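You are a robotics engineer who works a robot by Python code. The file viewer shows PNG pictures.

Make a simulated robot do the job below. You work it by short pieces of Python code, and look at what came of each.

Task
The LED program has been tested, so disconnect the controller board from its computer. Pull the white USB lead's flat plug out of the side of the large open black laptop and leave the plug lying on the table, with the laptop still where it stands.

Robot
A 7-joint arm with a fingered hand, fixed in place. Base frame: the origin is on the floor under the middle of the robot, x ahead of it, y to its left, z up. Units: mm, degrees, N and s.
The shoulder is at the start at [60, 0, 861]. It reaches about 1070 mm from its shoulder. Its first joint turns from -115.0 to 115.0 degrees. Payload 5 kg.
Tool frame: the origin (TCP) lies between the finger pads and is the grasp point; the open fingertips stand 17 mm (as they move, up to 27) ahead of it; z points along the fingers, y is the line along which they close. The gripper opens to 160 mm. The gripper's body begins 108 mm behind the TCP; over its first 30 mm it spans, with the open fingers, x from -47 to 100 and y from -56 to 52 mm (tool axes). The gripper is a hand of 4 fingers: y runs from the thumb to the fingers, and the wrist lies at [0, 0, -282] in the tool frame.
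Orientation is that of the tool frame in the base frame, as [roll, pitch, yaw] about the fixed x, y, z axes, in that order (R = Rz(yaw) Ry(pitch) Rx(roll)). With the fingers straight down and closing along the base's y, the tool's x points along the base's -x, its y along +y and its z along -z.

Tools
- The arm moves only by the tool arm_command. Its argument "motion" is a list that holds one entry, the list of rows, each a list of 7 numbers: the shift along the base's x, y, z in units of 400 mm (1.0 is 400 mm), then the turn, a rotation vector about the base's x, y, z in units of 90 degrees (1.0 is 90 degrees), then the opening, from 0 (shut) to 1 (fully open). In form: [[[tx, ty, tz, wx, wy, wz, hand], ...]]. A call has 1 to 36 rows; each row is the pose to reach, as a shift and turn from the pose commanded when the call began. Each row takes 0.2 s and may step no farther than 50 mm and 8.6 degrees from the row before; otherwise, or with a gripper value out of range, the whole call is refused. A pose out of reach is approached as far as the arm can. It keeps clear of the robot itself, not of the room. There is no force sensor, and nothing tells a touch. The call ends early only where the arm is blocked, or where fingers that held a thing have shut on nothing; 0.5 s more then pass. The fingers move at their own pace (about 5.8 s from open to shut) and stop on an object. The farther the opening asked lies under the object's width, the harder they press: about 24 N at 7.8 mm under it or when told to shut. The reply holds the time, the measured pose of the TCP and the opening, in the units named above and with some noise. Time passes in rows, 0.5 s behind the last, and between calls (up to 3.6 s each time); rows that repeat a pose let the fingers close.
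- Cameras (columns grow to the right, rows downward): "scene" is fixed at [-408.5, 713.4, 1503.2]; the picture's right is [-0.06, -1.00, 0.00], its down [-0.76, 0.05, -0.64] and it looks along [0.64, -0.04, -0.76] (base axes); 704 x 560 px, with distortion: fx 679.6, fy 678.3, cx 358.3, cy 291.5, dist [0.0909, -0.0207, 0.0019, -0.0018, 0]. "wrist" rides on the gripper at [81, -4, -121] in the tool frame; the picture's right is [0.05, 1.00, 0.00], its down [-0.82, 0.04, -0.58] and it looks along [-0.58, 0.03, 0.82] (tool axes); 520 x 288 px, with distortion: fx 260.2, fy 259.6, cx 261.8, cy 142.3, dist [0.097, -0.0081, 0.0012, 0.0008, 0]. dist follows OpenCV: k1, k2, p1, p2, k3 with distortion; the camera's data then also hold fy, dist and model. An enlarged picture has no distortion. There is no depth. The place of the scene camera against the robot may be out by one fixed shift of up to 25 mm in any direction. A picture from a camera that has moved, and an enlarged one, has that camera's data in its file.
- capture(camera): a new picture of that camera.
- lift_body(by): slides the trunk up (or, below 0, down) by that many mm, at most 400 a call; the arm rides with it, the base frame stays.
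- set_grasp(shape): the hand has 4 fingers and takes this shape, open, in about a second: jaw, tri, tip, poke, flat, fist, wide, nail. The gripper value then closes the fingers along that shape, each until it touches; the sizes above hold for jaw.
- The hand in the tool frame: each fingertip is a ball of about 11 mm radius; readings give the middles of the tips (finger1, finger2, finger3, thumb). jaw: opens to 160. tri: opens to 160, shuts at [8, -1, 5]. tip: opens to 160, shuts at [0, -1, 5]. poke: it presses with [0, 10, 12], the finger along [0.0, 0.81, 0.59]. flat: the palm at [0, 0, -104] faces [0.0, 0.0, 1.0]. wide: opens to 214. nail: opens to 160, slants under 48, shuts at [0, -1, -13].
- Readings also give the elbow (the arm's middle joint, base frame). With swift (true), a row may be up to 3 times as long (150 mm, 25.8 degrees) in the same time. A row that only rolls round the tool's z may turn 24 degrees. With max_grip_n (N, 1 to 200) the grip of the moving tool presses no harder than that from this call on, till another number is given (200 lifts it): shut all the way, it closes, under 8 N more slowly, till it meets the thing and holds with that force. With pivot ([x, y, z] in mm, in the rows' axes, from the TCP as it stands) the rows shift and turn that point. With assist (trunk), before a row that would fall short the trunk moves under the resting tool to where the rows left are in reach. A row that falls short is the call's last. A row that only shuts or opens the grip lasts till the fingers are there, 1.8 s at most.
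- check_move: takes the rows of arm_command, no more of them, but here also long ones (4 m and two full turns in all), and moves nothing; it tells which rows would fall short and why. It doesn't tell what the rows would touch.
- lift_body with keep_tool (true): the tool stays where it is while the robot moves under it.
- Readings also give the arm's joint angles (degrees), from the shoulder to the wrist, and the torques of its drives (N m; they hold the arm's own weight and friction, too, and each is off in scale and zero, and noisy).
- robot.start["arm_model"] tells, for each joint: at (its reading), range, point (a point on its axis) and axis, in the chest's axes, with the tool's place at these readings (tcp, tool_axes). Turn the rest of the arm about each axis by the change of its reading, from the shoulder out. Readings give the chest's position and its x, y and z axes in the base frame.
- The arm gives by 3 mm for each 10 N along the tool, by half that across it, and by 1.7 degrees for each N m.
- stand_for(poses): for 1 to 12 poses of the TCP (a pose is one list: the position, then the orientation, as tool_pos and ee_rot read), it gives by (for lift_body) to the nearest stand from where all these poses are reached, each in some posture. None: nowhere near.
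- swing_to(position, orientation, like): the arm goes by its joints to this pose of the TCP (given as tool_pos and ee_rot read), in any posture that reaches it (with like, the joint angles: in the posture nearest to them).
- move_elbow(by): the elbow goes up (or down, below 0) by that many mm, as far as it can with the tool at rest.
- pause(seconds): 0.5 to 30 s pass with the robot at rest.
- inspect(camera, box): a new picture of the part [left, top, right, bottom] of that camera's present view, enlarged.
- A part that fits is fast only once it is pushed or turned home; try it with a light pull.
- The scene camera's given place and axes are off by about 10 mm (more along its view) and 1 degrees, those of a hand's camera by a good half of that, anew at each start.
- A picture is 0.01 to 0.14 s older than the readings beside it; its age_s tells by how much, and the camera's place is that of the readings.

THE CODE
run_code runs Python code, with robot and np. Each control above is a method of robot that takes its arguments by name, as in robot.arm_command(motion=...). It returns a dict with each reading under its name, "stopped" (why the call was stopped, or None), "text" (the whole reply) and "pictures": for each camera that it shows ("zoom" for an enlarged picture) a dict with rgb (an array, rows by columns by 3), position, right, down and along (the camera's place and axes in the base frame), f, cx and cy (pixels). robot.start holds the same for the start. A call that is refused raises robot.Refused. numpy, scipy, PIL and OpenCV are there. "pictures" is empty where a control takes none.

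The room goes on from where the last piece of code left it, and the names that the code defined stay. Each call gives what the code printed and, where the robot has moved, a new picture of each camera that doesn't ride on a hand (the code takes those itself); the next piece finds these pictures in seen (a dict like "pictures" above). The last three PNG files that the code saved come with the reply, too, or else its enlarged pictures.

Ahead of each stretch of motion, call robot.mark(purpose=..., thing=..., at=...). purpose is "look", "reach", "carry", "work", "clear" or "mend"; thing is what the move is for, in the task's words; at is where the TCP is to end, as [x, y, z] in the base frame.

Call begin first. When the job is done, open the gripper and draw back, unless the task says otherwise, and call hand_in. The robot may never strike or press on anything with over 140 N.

Request:
begin()

```text
The code runs in /workdir/runs/start0.
clock: 0.0
tool_pos: [-77.9, 427.5, 992.3]
ee_rot: [180.0, 0.0, 180.0]
finger_gap: 159.8
shape: jaw
fingertips: [[30.5, 89.7, 7.5], [-0.7, 90.6, 6.4], [-29.9, 90.1, 6.8], [-0.9, -92.6, 3.8]]
joint angles: [-69.2, 3.0, 40.5, 89.3, -36.2, 107.3, -14.5]
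joint torques: [0.09, -12.91, 0.83, -11.62, -0.01, -0.1, 0.05]
elbow: [52.7, 55.8, 1248.6]
trunk travel left (down, up): [-470.0, 520.0]
chest position: [-0.0, 0.6, 860.8]
chest axes: [[1.0, 0.0, 0.0], [0.0, 1.0, -0.0002], [0.0, 0.0002, 1.0]]
at 0 s; pictures: scene
```

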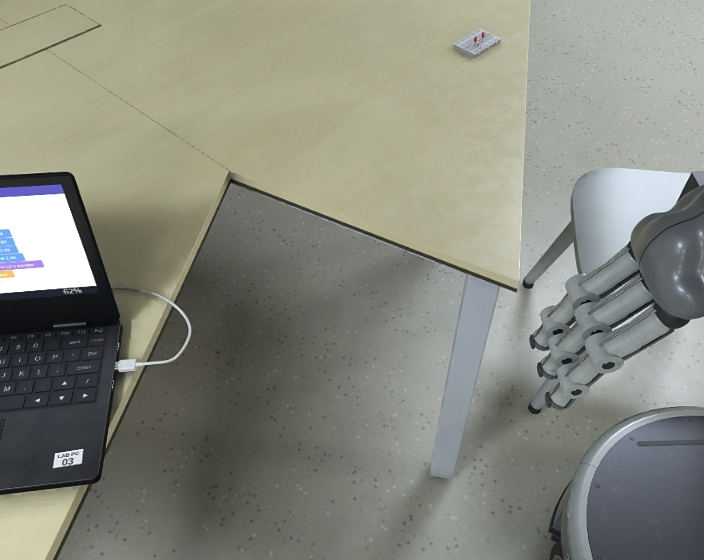

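```python
import json
from PIL import Image
print({k:v for k,v in robot.start.items() if k not in('pictures',)})
p=robot.start['pictures']['scene']
print({k:v for k,v in p.items() if k!='rgb'})
r=robot.inspect(camera='scene',box=[70,270,230,410])
z=r['pictures']['zoom']; print({k:v for k,v in z.items() if k!='rgb'}, z['rgb'].shape)
Image.fromarray(z['rgb']).save('z1.png')
r=robot.capture(camera='wrist')
w=r['pictures']['wrist']; print({k:v for k,v in w.items() if k!='rgb'})
Image.fromarray(w['rgb']).resize((1040,576)).save('w1.png')
Image.fromarray(p['rgb']).resize((1408,1120),Image.LANCZOS).save('s0.png')
```

```text
{'stopped': None, 'text': 'clock: 0.0\ntool_pos: [-77.9, 427.5, 992.3]\nee_rot: [180.0, 0.0, 180.0]\nfinger_gap: 159.8\nshape: jaw\nfingertips: [[30.5, 89.7, 7.5], [-0.7, 90.6, 6.4], [-29.9, 90.1, 6.8], [-0.9, -92.6, 3.8]]\njoint angles: [-69.2, 3.0, 40.5, 89.3, -36.2, 107.3, -14.5]\njoint torques: [0.09, -12.91, 0.83, -11.62, -0.01, -0.1, 0.05]\nelbow: [52.7, 55.8, 1248.6]\ntrunk travel left (down, up): [-470.0, 520.0]\nchest position: [-0.0, 0.6, 860.8]\nchest axes: [[1.0, 0.0, 0.0], [0.0, 1.0, -0.0002], [0.0, 0.0002, 1.0]]', 'clock': 0.0, 'tool_pos': [-77.9, 427.5, 992.3], 'ee_rot': [180.0, 0.0, 180.0], 'finger_gap': 159.8, 'shape': 'jaw', 'fingertips': [[30.5, 89.7, 7.5], [-0.7, 90.6, 6.4], [-29.9, 90.1, 6.8], [-0.9, -92.6, 3.8]], 'joint angles': [-69.2, 3.0, 40.5, 89.3, -36.2, 107.3, -14.5], 'joint torques': [0.09, -12.91, 0.83, -11.62, -0.01, -0.1, 0.05], 'elbow': [52.7, 55.8, 1248.6], 'trunk travel left (down, up)': [-470.0, 520.0], 'chest position': [-0.0, 0.6, 860.8], 'chest axes': [[1.0, 0.0, 0.0], [0.0, 1.0, -0.0002], [0.0, 0.0002, 1.0]], 'arm_model': {'at': [-69.17, 3.04, 40.51, 89.26, -36.15, 107.27, -14.5], 'range': [[-112.0, 112.0], [-18.0,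 155.0], [-147.0, 147.0], [2.0, 147.0], [-164.0, 164.0], [-164.0, 164.0], [-172.0, 172.0]], 'point': [[60.0, -0.1, -99.9], [60.0, -0.2, 0.1], [62.2, 5.6, 116.0], [54.0, 56.2, 384.8], [12.6, 176.0, 420.9], [-77.5, 427.6, 413.6], [-77.5, 427.6, 343.6]], 'axis': [[0.0, 0.0002, -1.0], [-0.9346, 0.3556, 0.0001], [0.0189, 0.0494, 0.9986], [-0.9413, -0.3358, 0.0344], [-0.3368, 0.9412, -0.0273], [-0.8385, 0.2169, -0.4999], [-0.0002, 0.0002, -1.0]], 'slides': [False, False, False, False, False, False, False], 'tcp': [-77.5, 427.7, 131.9], 'tool_axes': [[-1.0, 0.0, 0.0002], [0.0, 1.0, 0.0002], [-0.0002, 0.0002, -1.0]]}}
{'position': array([-408.5,  713.4, 1503.2]), 'right': array([-0.0612, -0.9981,  0.    ]), 'down': array([-0.7634,  0.0468, -0.6442]), 'along': array([ 0.643 , -0.0394, -0.7649]), 'f': 679.6, 'cx': 358.3, 'cy': 291.5, 'fy': 678.3, 'dist': array([ 0.0909, -0.0207,  0.0019, -0.0018,  0.    ]), 'model': 'radial', 'age_s': 0.095}
{'position': array([-408.5,  713.4, 1503.2]), 'right': array([-0.0612, -0.9981,  0.    ]), 'down': array([-0.7634,  0.0468, -0.6442]), 'along': array([ 0.643 , -0.0394, -0.7649]), 'f': 2748.3, 'cx': 1182.1, 'cy': 86.7, 'age_s': 0.095} (563, 704, 3)
{'position': array([-157.4,  423.4, 1113.8]), 'right': array([-5.180e-02,  9.987e-01, -7.000e-04]), 'down': array([0.8149, 0.0427, 0.5781]), 'along': array([ 0.5773,  0.0294, -0.816 ]), 'f': 260.2, 'cx': 261.8, 'cy': 142.3, 'fy': 259.6, 'dist': array([ 0.097 , -0.0081,  0.0012,  0.0008,  0.    ]), 'model': 'radial', 'age_s': 0.021}
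at 0 s; pictures: z1.png, w1.png, s0.png
```

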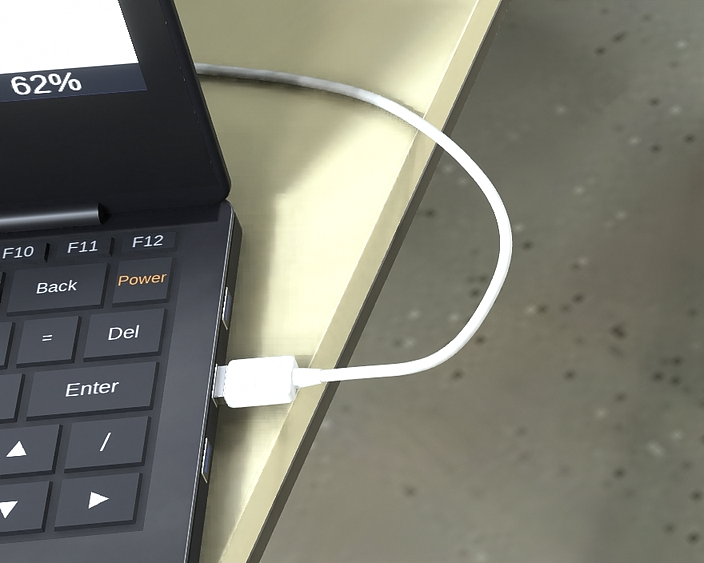

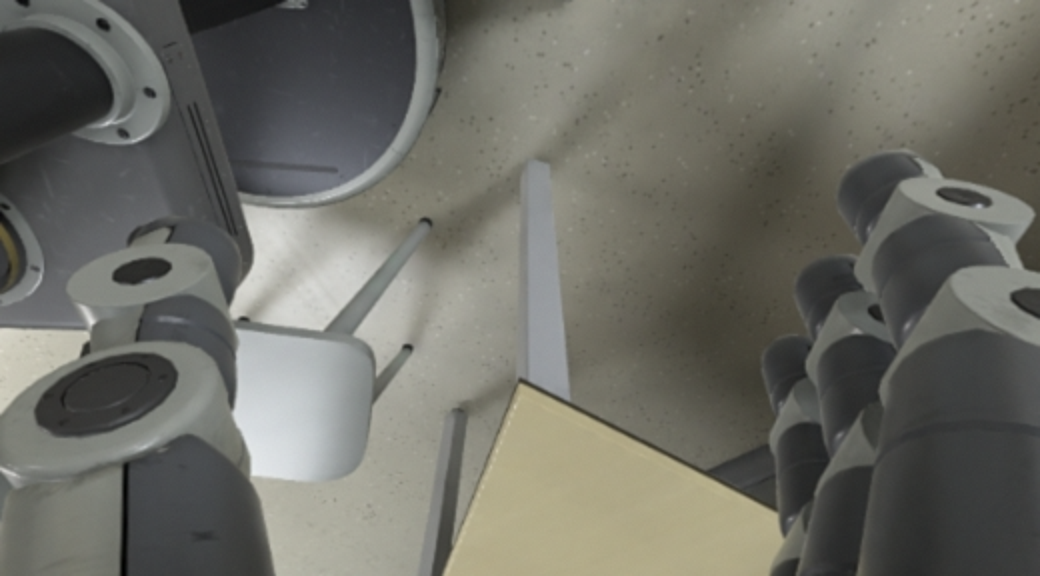

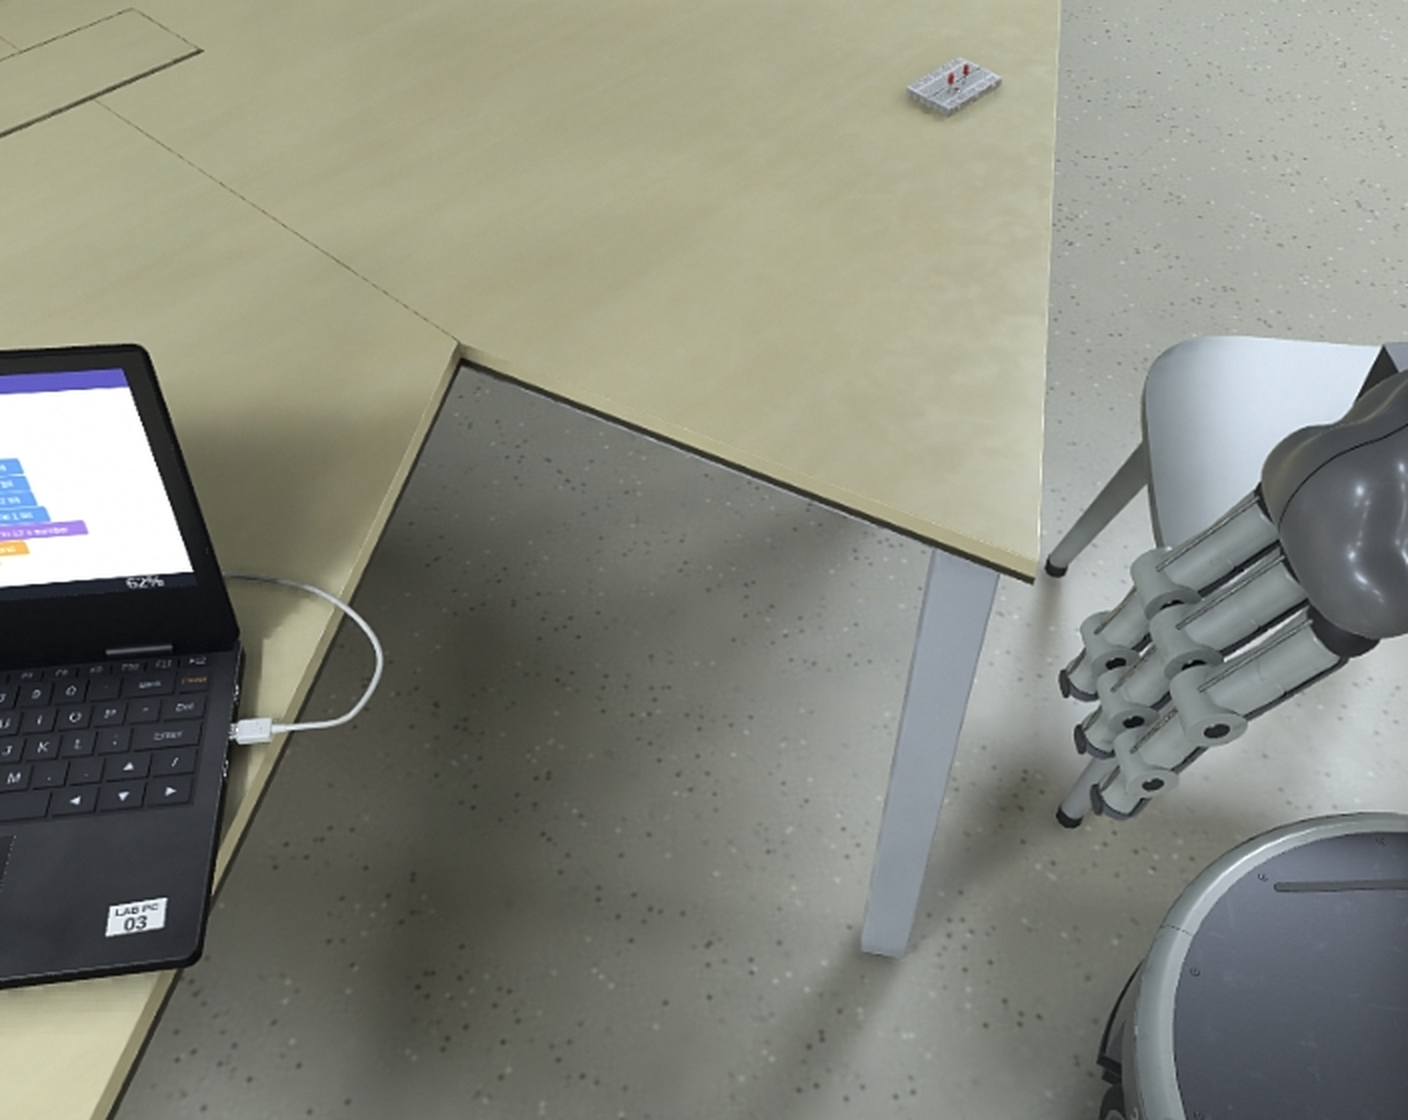

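```python
import cv2
from scipy.spatial.transform import Rotation as Rot
def ray(p,u,v):
    if 'dist' in p and p['dist'] is not None:
        K=np.array([[p['f'],0,p['cx']],[0,p.get('fy',p['f']),p['cy']],[0,0,1]])
        x,y=cv2.undistortPoints(np.array([[[u,v]]],float),K,np.array(p['dist']))[0,0]
    else:
        x,y=(u-p['cx'])/p['f'],(v-p['cy'])/p['f']
    d=np.array(p['along'])+x*np.array(p['right'])+y*np.array(p['down'])
    return np.array(p['position'],float),d/np.linalg.norm(d)
def onz(p,u,v,z):
    o,d=ray(p,u,v); return o+d*(z-o[2])/d[2]
def tri(rs):
    A=np.zeros((3,3));b=np.zeros(3)
    for o,d in rs:
        M=np.eye(3)-np.outer(d,d);A+=M;b+=M@o
    X=np.linalg.solve(A,b)
    return X,[round(float(np.linalg.norm(np.cross(X-o,d))),1) for o,d in rs]
def proj(p,X):
    X=np.array(X,float)-p['position']
    x,y,z=X@p['right'],X@p['down'],X@p['along'];x/=z;y/=z
    if 'dist' in p:
        k1,k2,p1,p2,k3=p['dist'];r2=x*x+y*y;s=1+k1*r2+k2*r2*r2
        x,y=x*s+2*p1*x*y+p2*(r2+2*x*x),y*s+p1*(r2+2*y*y)+2*p2*x*y
    return np.array([p['cx']+p['f']*x,p['cy']+p.get('fy',p['f'])*y])
def zoom(cam,box,name):
    z=robot.inspect(camera=cam,box=box)['pictures']['zoom']; Image.fromarray(z['rgb']).save(name); return z
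np.set_printoptions(precision=1,suppress=True)
S0=p;W0=w;Z1=z
print(tri([ray(S0,519.5,279),ray(W0,260.5,190.5)]))
print(tri([ray(S0,517,291),ray(W0,260,188)]))
print(onz(S0,442,476,0),onz(W0,268,81,0))
Za=zoom('scene',[470,240,560,312],'za.png')
Zb=zoom('wrist',[220,165,310,215],'zb.png')
Zc=zoom('scene',[95,335,175,399],'zc.png')
```

```text
(array([231. , 438.6, 744.4]), [6.5, 6.5])
(array([226.1, 439.5, 733. ]), [0.3, 0.3])
[279.7 475.    0. ] [292.5 473.7   0. ]
at 0 s; pictures: za.png, zb.png, zc.png
```

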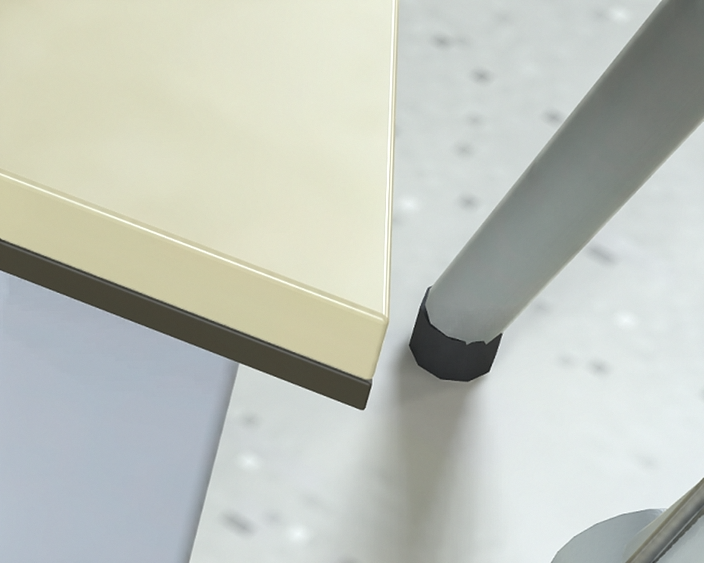

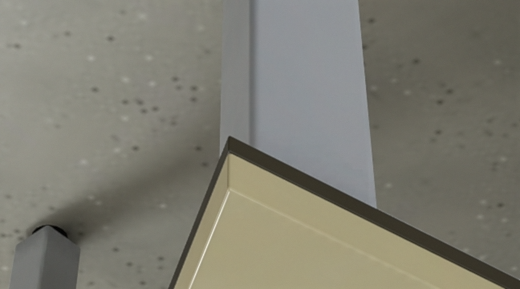

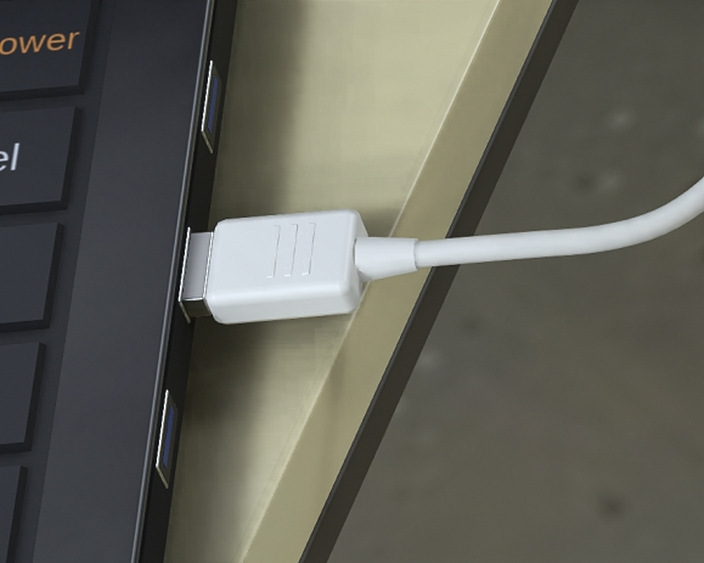

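```python
print(tri([ray(Za,387,319),ray(Zb,229,190)]))
print(tri([ray(Za,372,379),ray(Zb,229,153)]))
print(tri([ray(Za,365,410),ray(Zb,229,136)]))
for zt in (740,750,760):
    print('table z',zt)
    print(' edge',onz(Zc,498,0,zt),onz(Zc,243,560,zt),onz(S0,229,171,zt),onz(S0,46,559,zt))
    print(' plug top corners',[onz(Zc,u,v,zt+14) for u,v in [(218,220),(358,209),(350,287),(208,298)]])
    print(' laptop side top',onz(Zc,210,0,zt+19),onz(Zc,133,560,zt+19),onz(S0,118,323,zt+19),onz(S0,100,478,zt+19))
    print(' laptop side bot',onz(Zc,234,0,zt),onz(Zc,165,560,zt))
    print(' cable',[onz(Z1,u,v,zt+8) for u,v in [(325,375),(420,365),(470,325),(505,245),(480,175),(420,122),(320,82),(200,68)]])
for t in robot.start['fingertips']:
    X=np.array(robot.start['tool_pos'])+np.array([-t[0],t[1],-t[2]]); print(proj(S0,X),proj(W0,X))
Zd=zoom('scene',[490,290,650,418],'zd.png')
Ze=zoom('scene',[0,150,300,390],'ze.png')
```

```text
(array([227.3, 439.5, 756.5]), [1.7, 1.7])
(array([227.2, 439.3, 739.4]), [1.7, 1.7])
(array([226.6, 439.3, 731.4]), [2.0, 2.0])
table z 740
 edge [172.6 962.5 740. ] [ 71.8 986.4 740. ] [517.  878.7 740. ] [-122.4 1032.3  740. ]
 plug top corners [array([123. , 994.5, 754. ]), array([123.8, 973.8, 754. ]), array([109.6, 972.9, 754. ]), array([109. , 993.8, 754. ])]
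 laptop side top [ 160.9 1000.5  759. ] [ 60.8 995.3 759. ] [ 181.3 1004.9  759. ] [-43.3 986.7 759. ]
 laptop side bot [ 175.2 1004.   740. ] [ 72.5 997.8 740. ]
 cable [array([119.5, 964.5, 748. ]), array([121.6, 933.7, 748. ]), array([136.8, 918.8, 748. ]), array([169.8, 910.4, 748. ]), array([201.1, 922.1, 748. ]), array([226.6, 945.8, 748. ]), array([247.5, 983.9, 748. ]), array([ 256.9, 1028.1,  748. ])]
table z 750
 edge [165.  959.2 750. ] [ 65.5 982.8 750. ] [504.8 876.5 750. ] [-126.1 1028.2  750. ]
 plug top corners [array([116. , 990.8, 764. ]), array([116.7, 970.3, 764. ]), array([102.7, 969.5, 764. ]), array([102., 990., 764.])]
 laptop side top [153.2 996.6 769. ] [ 54.5 991.5 769. ] [ 173.4 1001.   769. ] [-48.2 983.  769. ]
 laptop side bot [ 167.5 1000.2  750. ] [ 66.2 994.1 750. ]
 cable [array([112.5, 961.2, 758. ]), array([114.6, 930.7, 758. ]), array([129.6, 916.1, 758. ]), array([162.1, 907.8, 758. ]), array([193. , 919.3, 758. ]), array([218.1, 942.8, 758. ]), array([238.8, 980.3, 758. ]), array([ 248.1, 1024. ,  758. ])]
table z 760
 edge [157.4 955.9 760. ] [ 59.2 979.2 760. ] [492.7 874.3 760. ] [-129.9 1024.   760. ]
 plug top corners [array([108.9, 987. , 774. ]), array([109.6, 966.9, 774. ]), array([ 95.8, 966. , 774. ]), array([ 95.1, 986.3, 774. ])]
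 laptop side top [145.6 992.8 779. ] [ 48.2 987.7 779. ] [165.5 997.1 779. ] [-53.1 979.3 779. ]
 laptop side bot [159.9 996.4 760. ] [ 59.9 990.4 760. ]
 cable [array([105.5, 957.8, 768. ]), array([107.5, 927.8, 768. ]), array([122.4, 913.4, 768. ]), array([154.5, 905.2, 768. ]), array([184.9, 916.6, 768. ]), array([209.7, 939.7, 768. ]), array([230.2, 976.8, 768. ]), array([ 239.3, 1019.8,  768. ])]
[562.  401.4] [444.2  81.4]
[552.2 370.6] [420.5 134.5]
[544.8 344.4] [400.6 172.1]
[759.1 360. ] [ 91.1 122.7]
at 0 s; pictures: zd.png, ze.png
```

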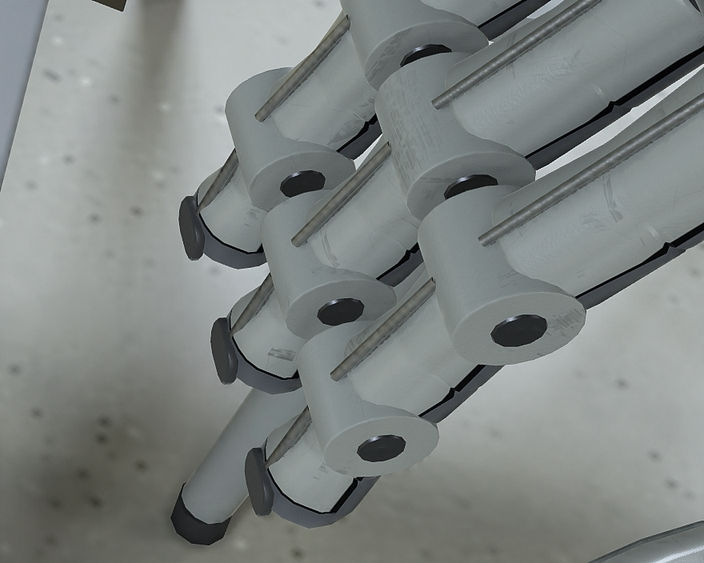

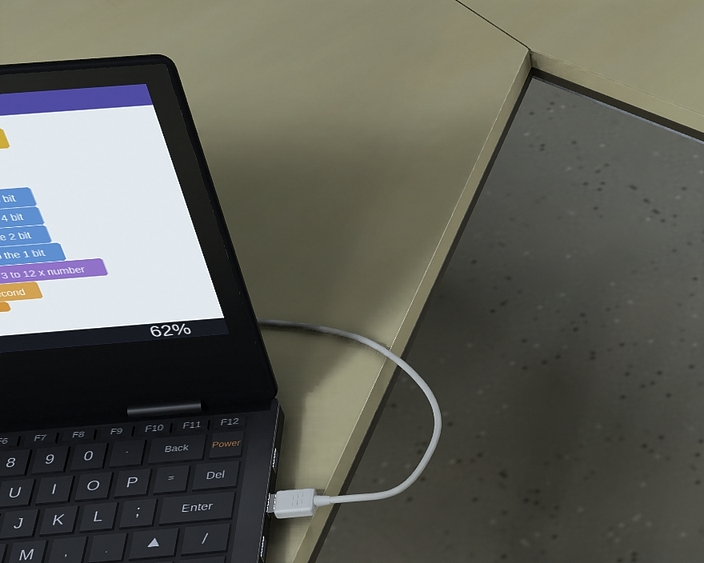

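```python
def Rtool(a,yaw=0):
    # a: degrees below horizontal; fingers point to +y (turned by yaw about z), tool y along +x
    a=np.radians(a)
    z=np.array([0,np.cos(a),-np.sin(a)]);x=np.array([0,np.sin(a),np.cos(a)]);y=np.cross(z,x)
    return Rot.from_euler('z',yaw,degrees=True)*Rot.from_matrix(np.c_[x,y,z])
def eul(R): return [float(v) for v in R.as_euler('xyz',degrees=True)]
for a in (15,25,30,35,40,45,50):
    e=eul(Rtool(a,3))
    try:
        r=robot.stand_for(poses=[[105,975,768]+e,[107,940,768]+e,[250,985,768]+e]); print(a,r['text'])
    except robot.Refused as ex: print(a,ex)
P0=np.array(robot.start['tool_pos']);R0=Rot.from_euler('xyz',robot.start['ee_rot'],degrees=True)
def row(P,R,g,Pc,Rc):
    return [float(v) for v in np.r_[(np.array(P)-Pc)/400,(R*Rc.inv()).as_rotvec(degrees=True)/90,g]]
from scipy.spatial.transform import Slerp
for a in (25,35,40):
    R1=Rtool(a,3);sl=Slerp([0,1],Rot.concatenate([R0,R1]))
    P1=np.array([108,900,850.])
    rows=[row(P0+(P1-P0)*t,sl(t),0.3,P0,R0) for t in np.linspace(0,1,17)[1:]]
    rows+=[row([105,975,768],R1,.3,P0,R0),row([250,985,768],R1,.3,P0,R0)]
    print(a,robot.check_move(motion=[rows])['text'])
o,d=ray(S0,73,173); print('screen top corner',o+d*(1005-o[1])/d[1])
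```

```text
15 by: 0.0
25 by: None
30 by: None
35 by: None
40 by: None
45 by: None
50 by: None
25 every row is in reach
fingertips at the last pose, as now bent (base frame): [[339.0, 1009.0, 792.0], [340.0, 996.0, 765.0], [341.0, 984.0, 738.0], [158.0, 984.0, 767.0]]
35 every row is in reach
fingertips at the last pose, as now bent (base frame): [[339.0, 1013.0, 789.0], [340.0, 996.0, 764.0], [341.0, 979.0, 740.0], [158.0, 984.0, 766.0]]
40 would fall short: row 18 (row 18: the arm is stretched; short by 52.0 mm and 0.0 degrees; no clear posture reaches the last pose from here; with assist the robot looks for a place from which the rows are in reach)
fingertips at the last pose, as now bent (base frame): [[339.0, 1015.0, 787.0], [340.0, 995.0, 764.0], [341.0, 976.0, 741.0], [158.0, 984.0, 766.0]]
screen top corner [ 232.4 1005.   978.8]
at 0 s; pictures: scene
```

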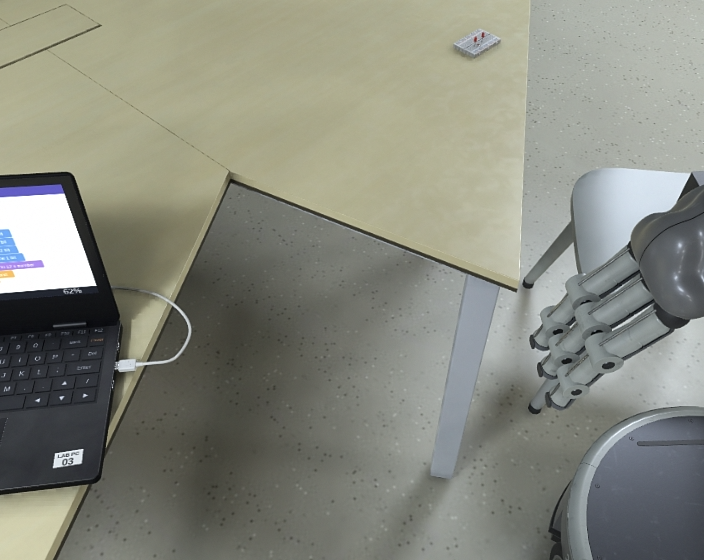

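```python
robot.mark(purpose='reach',thing="the white USB lead's flat plug",at=[105,975,768])
r=robot.set_grasp(shape='tip'); print(r['text'])
w=robot.capture(camera='wrist')['pictures']['wrist']
Image.fromarray(w['rgb']).resize((1040,576),Image.LANCZOS).save('w1.png')
```

```text
clock: 0.9
tool_pos: [-77.9, 427.6, 992.3]
ee_rot: [180.0, 0.0, 180.0]
finger_gap: 159.8
shape: tip
fingertips: [[29.9, 118.1, -9.1], [-0.7, 90.6, 6.4], [-30.1, 118.1, -9.0], [0.3, -92.8, 4.5]]
joint angles: [-69.2, 3.0, 40.5, 89.3, -36.2, 107.3, -14.5]
joint torques: [0.16, -12.92, 0.84, -11.48, -0.02, -0.08, 0.03]
elbow: [52.7, 55.8, 1248.6]
trunk travel left (down, up): [-470.0, 520.0]
chest position: [-0.0, 0.6, 860.8]
chest axes: [[1.0, 0.0, 0.0], [0.0, 1.0, -0.0002], [0.0, 0.0002, 1.0]]
at 1 s; pictures: scene, w1.png
```

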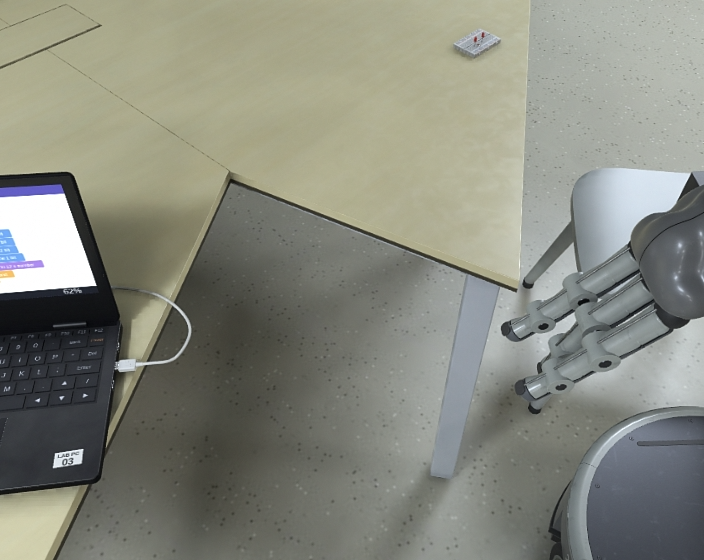

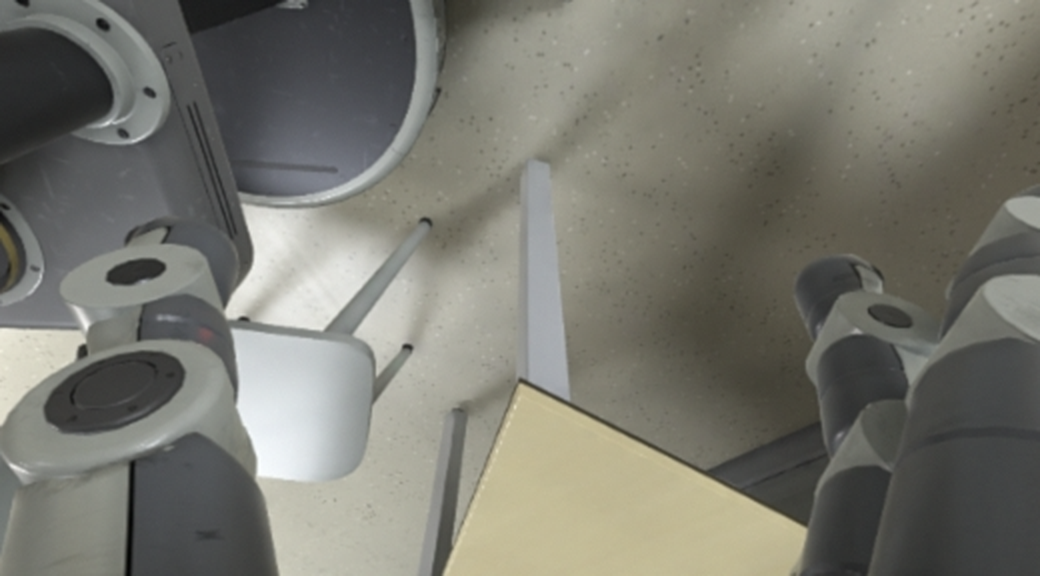

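```python
def Rt(a,yaw=0,roll=0):
    a=np.radians(a)
    z=np.array([0,np.cos(a),-np.sin(a)]);y=np.array([-1.,0,0]);x=np.cross(y,z)
    return Rot.from_euler('z',yaw,degrees=True)*Rot.from_euler('y',roll,degrees=True)*Rot.from_matrix(np.c_[x,y,z])
for a in (28,30,33,35,37):
    R1=Rt(a,3.5);sl=Slerp([0,1],Rot.concatenate([R0,R1]))
    P1=np.array([110,886,830.])
    rows=[row(P0+(P1-P0)*t,sl(t),0.3,P0,R0) for t in np.linspace(0,1,17)[1:]]
    rows+=[row(q,R1,.3,P0,R0) for q in ([108,930,800],[105,972,770],[105,985,770],[107,945,770],[180,950,780],[200,975,770],[250,980,770],[290,980,770])]
    print(a,robot.check_move(motion=[rows])['text'])
print((R1*R0.inv()).magnitude()*57.3)
```

```text
28 every row is in reach
fingertips at the last pose, as now bent (base frame): [[174.0, 951.0, 748.0], [200.0, 981.0, 767.0], [172.0, 979.0, 801.0], [383.0, 990.0, 768.0]]
30 every row is in reach
fingertips at the last pose, as now bent (base frame): [[174.0, 950.0, 749.0], [200.0, 981.0, 767.0], [172.0, 980.0, 801.0], [383.0, 989.0, 768.0]]
33 would fall short: row 24 (row 24: the arm is stretched; short by 7.0 mm and 0.0 degrees; the last pose is in reach with the trunk moved by 50.0 mm; with assist the robot looks for a place from which the rows are in reach)
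fingertips at the last pose, as now bent (base frame): [[174.0, 949.0, 750.0], [200.0, 981.0, 766.0], [172.0, 982.0, 800.0], [383.0, 989.0, 768.0]]
35 would fall short: row 24 (row 24: the arm is stretched; short by 27.0 mm and 0.0 degrees; no clear posture reaches the last pose from here; with assist the robot looks for a place from which the rows are in reach)
fingertips at the last pose, as now bent (base frame): [[174.0, 949.0, 751.0], [200.0, 981.0, 766.0], [172.0, 983.0, 800.0], [383.0, 989.0, 768.0]]
37 would fall short: row 23, 24 (row 23: the arm is stretched; short by 7.0 mm and 0.0 degrees; no clear posture reaches the last pose from here; with assist the robot looks for a place from which the rows are in reach)
fingertips at the last pose, as now bent (base frame): [[174.0, 948.0, 752.0], [200.0, 980.0, 766.0], [172.0, 984.0, 800.0], [383.0, 989.0, 768.0]]
104.3660958907293
at 1 s; pictures: scene
```

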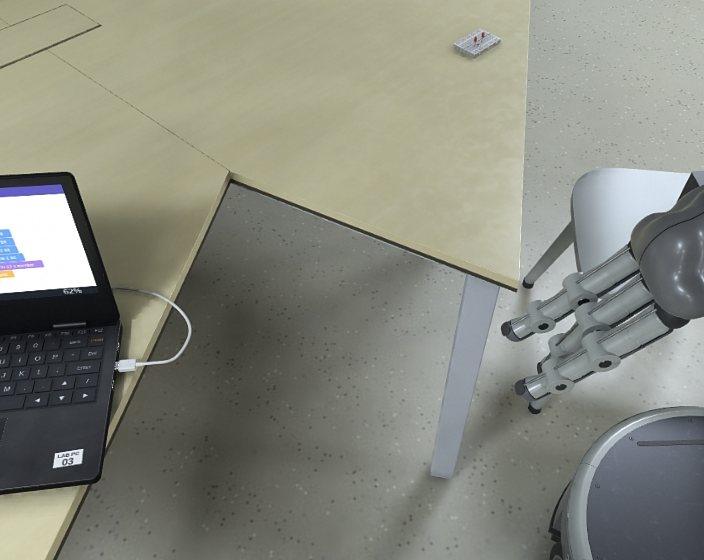

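```python
Pc=P0.copy();Rc=R0;Gc=1.0
def ease(t): return t*t*(3-2*t)
def go(P,R=None,g=None,n=None,hold=0,**kw):
    global Pc,Rc,Gc
    P=np.array(P,float);R=Rc if R is None else R;g=Gc if g is None else g
    if n is None: n=int(max(2,np.ceil(1.5*np.linalg.norm(P-Pc)/42),np.ceil(1.5*np.degrees((R*Rc.inv()).magnitude())/7.5)))
    sl=Slerp([0,1],Rot.concatenate([Rc,R]))
    rows=[row(Pc+(P-Pc)*ease(t),sl(ease(t)),Gc+(g-Gc)*t,Pc,Rc) for t in np.linspace(0,1,n+1)[1:]]
    rows+=[rows[-1]]*hold
    r=robot.arm_command(motion=[rows],**kw); Pc,Rc,Gc=P,R,g
    print(r['text']); return r
def wrist(name='w.png'):
    w=robot.capture(camera='wrist')['pictures']['wrist']
    Image.fromarray(w['rgb']).resize((1040,576),Image.LANCZOS).save(name); return w
robot.mark(purpose='reach',thing="the white USB lead's flat plug",at=[105,972,770])
r=go([110,885,830],Rt(33,3.5),0.28,n=22)
W1=wrist()
print({k:v for k,v in W1.items() if k!='rgb'}, proj(W1,[105,978,766]))
```

```text
clock: 5.8
tool_pos: [110.5, 884.7, 829.2]
ee_rot: [-179.9, 56.8, -86.4]
finger_gap: 45.8
shape: tip
fingertips: [[29.8, 120.5, -9.7], [0.2, 31.4, 6.2], [-30.6, 121.2, -11.6], [-0.2, -36.4, 4.2]]
joint angles: [-59.8, 47.6, 41.2, 75.8, -71.1, 16.3, -54.2]
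joint torques: [-0.21, -31.9, 7.57, -10.81, -0.26, -1.34, 0.18]
elbow: [190.4, 276.5, 1098.6]
joints allow a turn about the tool's z of: [340.0, -120.0]
trunk travel left (down, up): [-470.0, 520.0]
chest position: [-0.0, 0.7, 860.8]
chest axes: [[1.0, 0.0, 0.0], [0.0, 1.0, -0.0003], [0.0, 0.0003, 1.0]]
{'position': array([124.4, 739.5, 829.5]), 'right': array([-1. , -0.1, -0. ]), 'down': array([-0., -0.,  1.]), 'along': array([-0.1,  1. ,  0. ]), 'f': 260.2, 'cx': 261.8, 'cy': 142.3, 'fy': 259.6, 'dist': array([ 0.1, -0. ,  0. ,  0. ,  0. ]), 'model': 'radial', 'age_s': 0.04} [262.5  62.5]
at 6 s; pictures: scene, w.png
```

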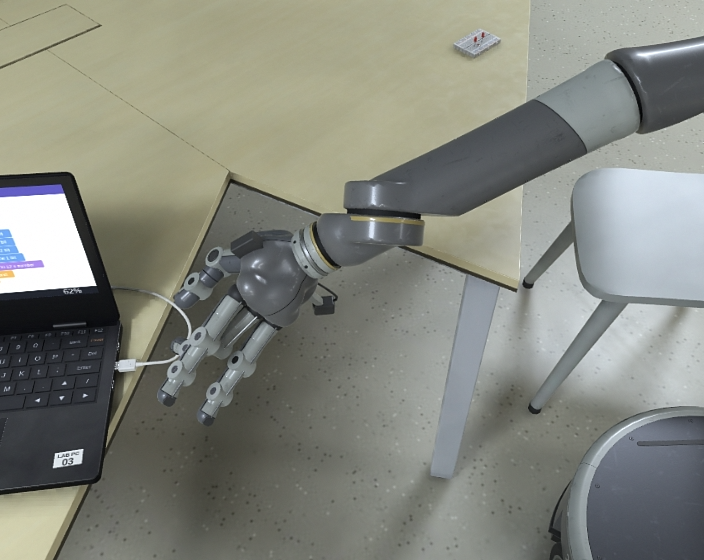

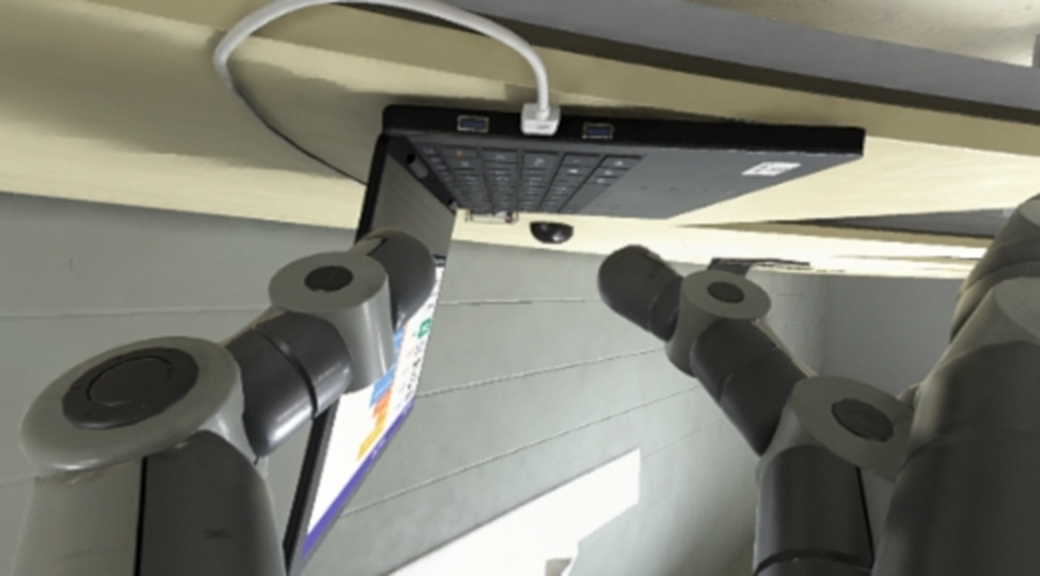

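```python
r1=r
Zw1=zoom('wrist',[220,35,320,90],'a.png')
Image.fromarray(Zw1['rgb']).resize((1040,578),Image.LANCZOS).save('a.png')
Zw2=zoom('wrist',[130,40,400,190],'b.png')
Image.fromarray(Zw2['rgb']).resize((1040,578),Image.LANCZOS).save('b.png')
Zs1=zoom('scene',[100,270,300,430],'c.png')
Image.fromarray(Zs1['rgb']).resize((1408,1126),Image.LANCZOS).save('c.png')
def tips(r):
    R=Rot.from_euler('xyz',r['ee_rot'],degrees=True)
    return np.array(r['tool_pos'])+R.apply(r['fingertips'])
print(Zw1['rgb'].shape,Zw2['rgb'].shape)
for X in tips(r1): print(X,proj(Zw2,X)*2,proj(Zs1,X)*2)
```

```text
(289, 520, 3) (289, 520, 3)
[ -8.3 852.9 809.5] [1505.4  237.3] [ 803.4 1059.1]
[ 78.9 887.8 825.6] [722.8 339.5] [621.  574.6]
[-10.9 884.3 861. ] [1278.8  592.7] [543.8 918.4]
[146.6 890.5 827.1] [266.1 328.7] [641.1 263. ]
at 6 s; pictures: a.png, b.png, c.png
```

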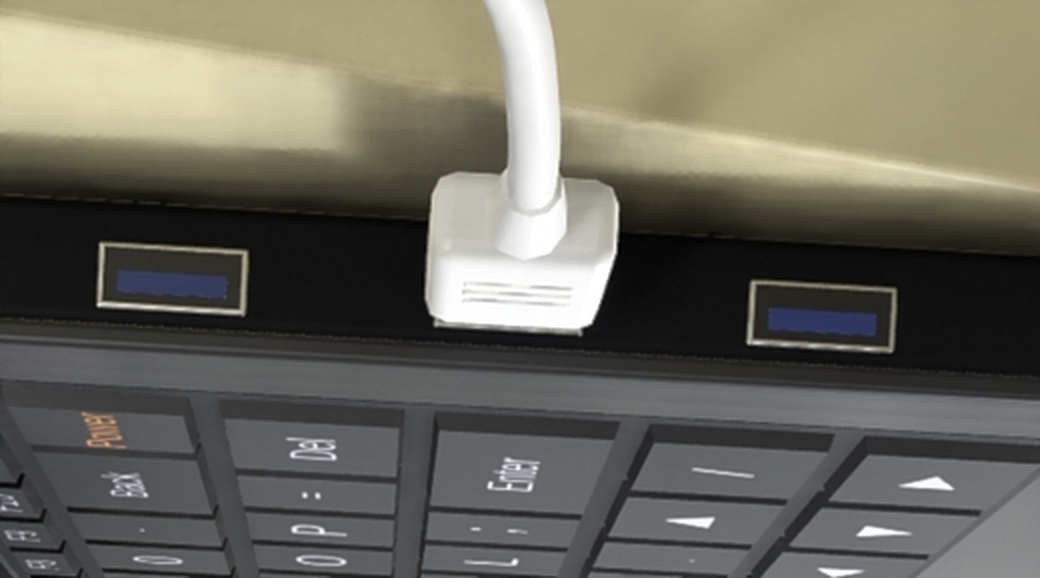

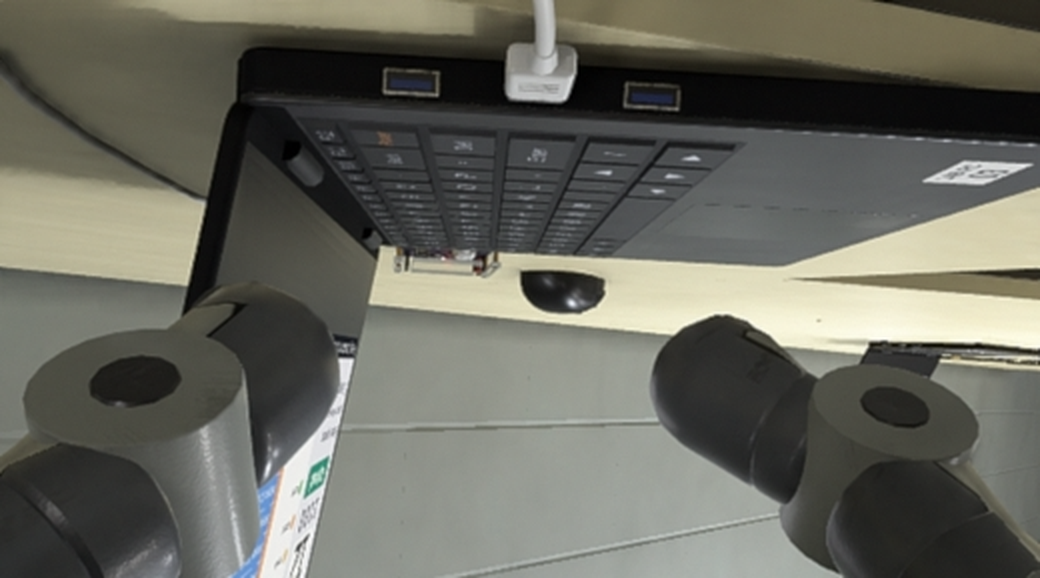

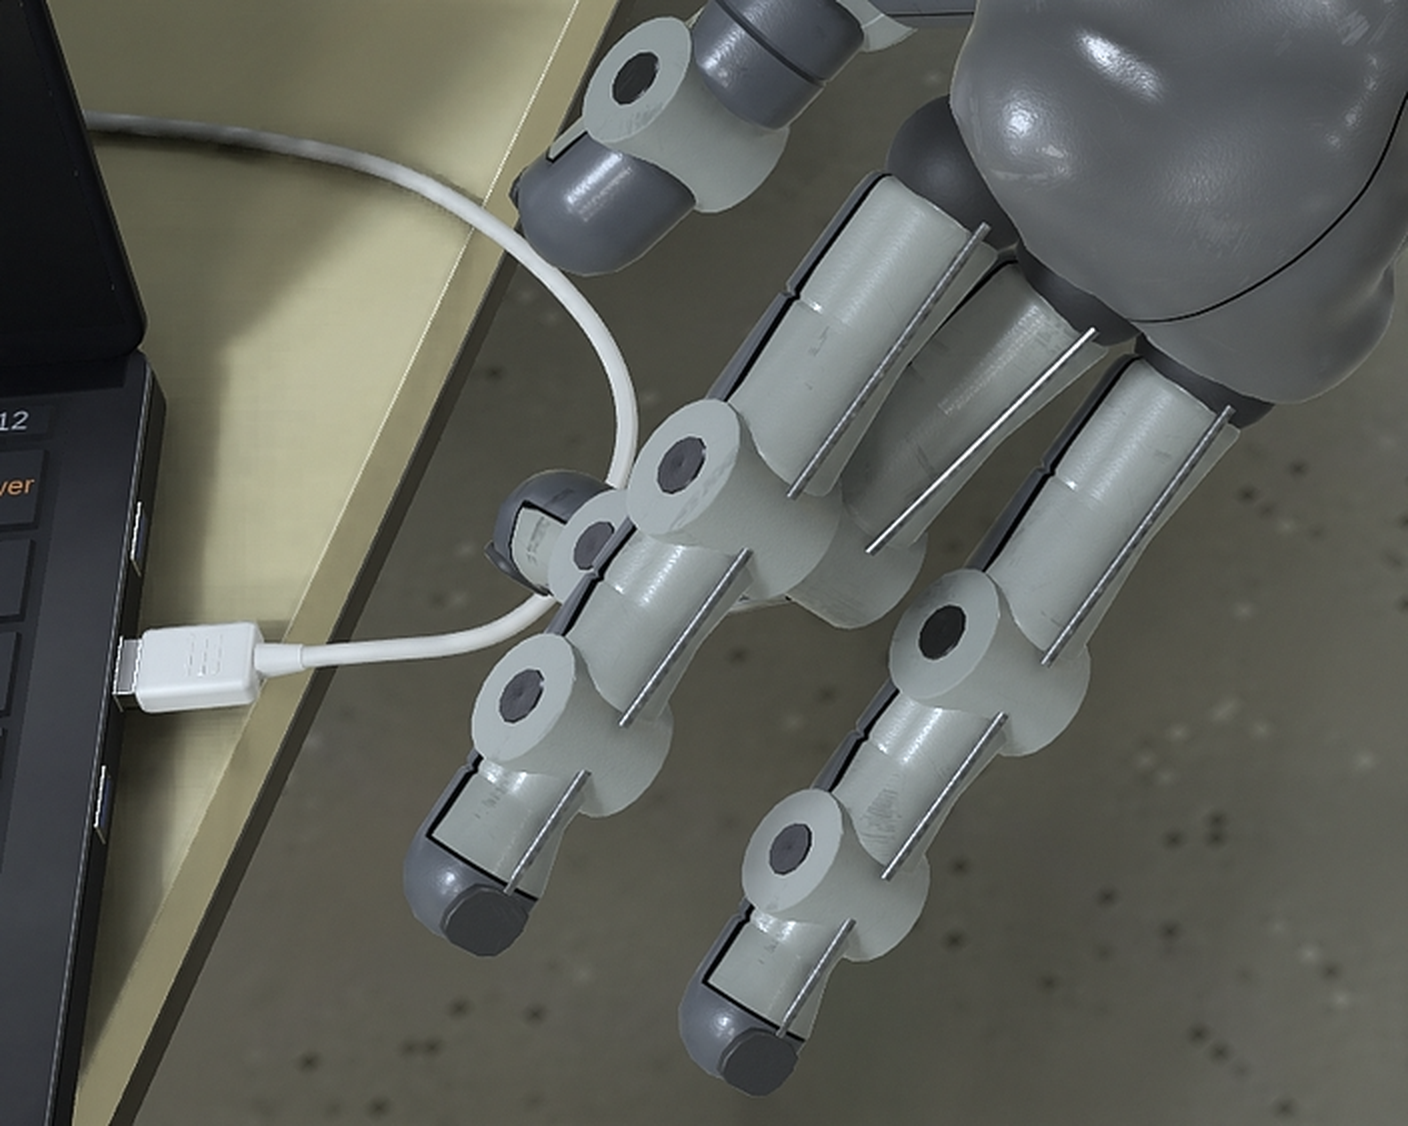

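```python
from PIL import ImageDraw
def grid(z,name,s=2,step=50,marks=()):
    im=Image.fromarray(z['rgb']);im=im.resize((im.width*s,im.height*s),Image.LANCZOS);d=ImageDraw.Draw(im)
    for (u,v,rad) in marks:
        d.ellipse([u-rad,v-rad,u+rad,v+rad],outline=(255,0,0));d.line([u-4,v,u+4,v],fill=(255,0,0));d.line([u,v-4,u,v+4],fill=(255,0,0))
    im.save(name)
Zw3=zoom('wrist',[170,90,350,190],'a.png')
print(Zw3['f'],Zw2['f'],Zs1['f'],Zd['f'])
T=tips(r1)
grid(Zw3,'a.png',marks=[(*(proj(Zw3,X)*2),2*11*Zw3['f']/((X-Zw3['position'])@Zw3['along'])) for X in T[[1,3]]])
grid(Zs1,'b.png',marks=[(u,v,2*11*Zs1['f']/((X-Zs1['position'])@Zs1['along'])) for (u,v),X in zip([(743,1018),(471,880),(556,532),(583,212)],T)])
Zw4=zoom('wrist',[80,0,300,122],'c.png');grid(Zw4,'c.png')
```

```text
752.1 505.1 2399.8 3001.0
at 6 s; pictures: a.png, b.png, c.png
```

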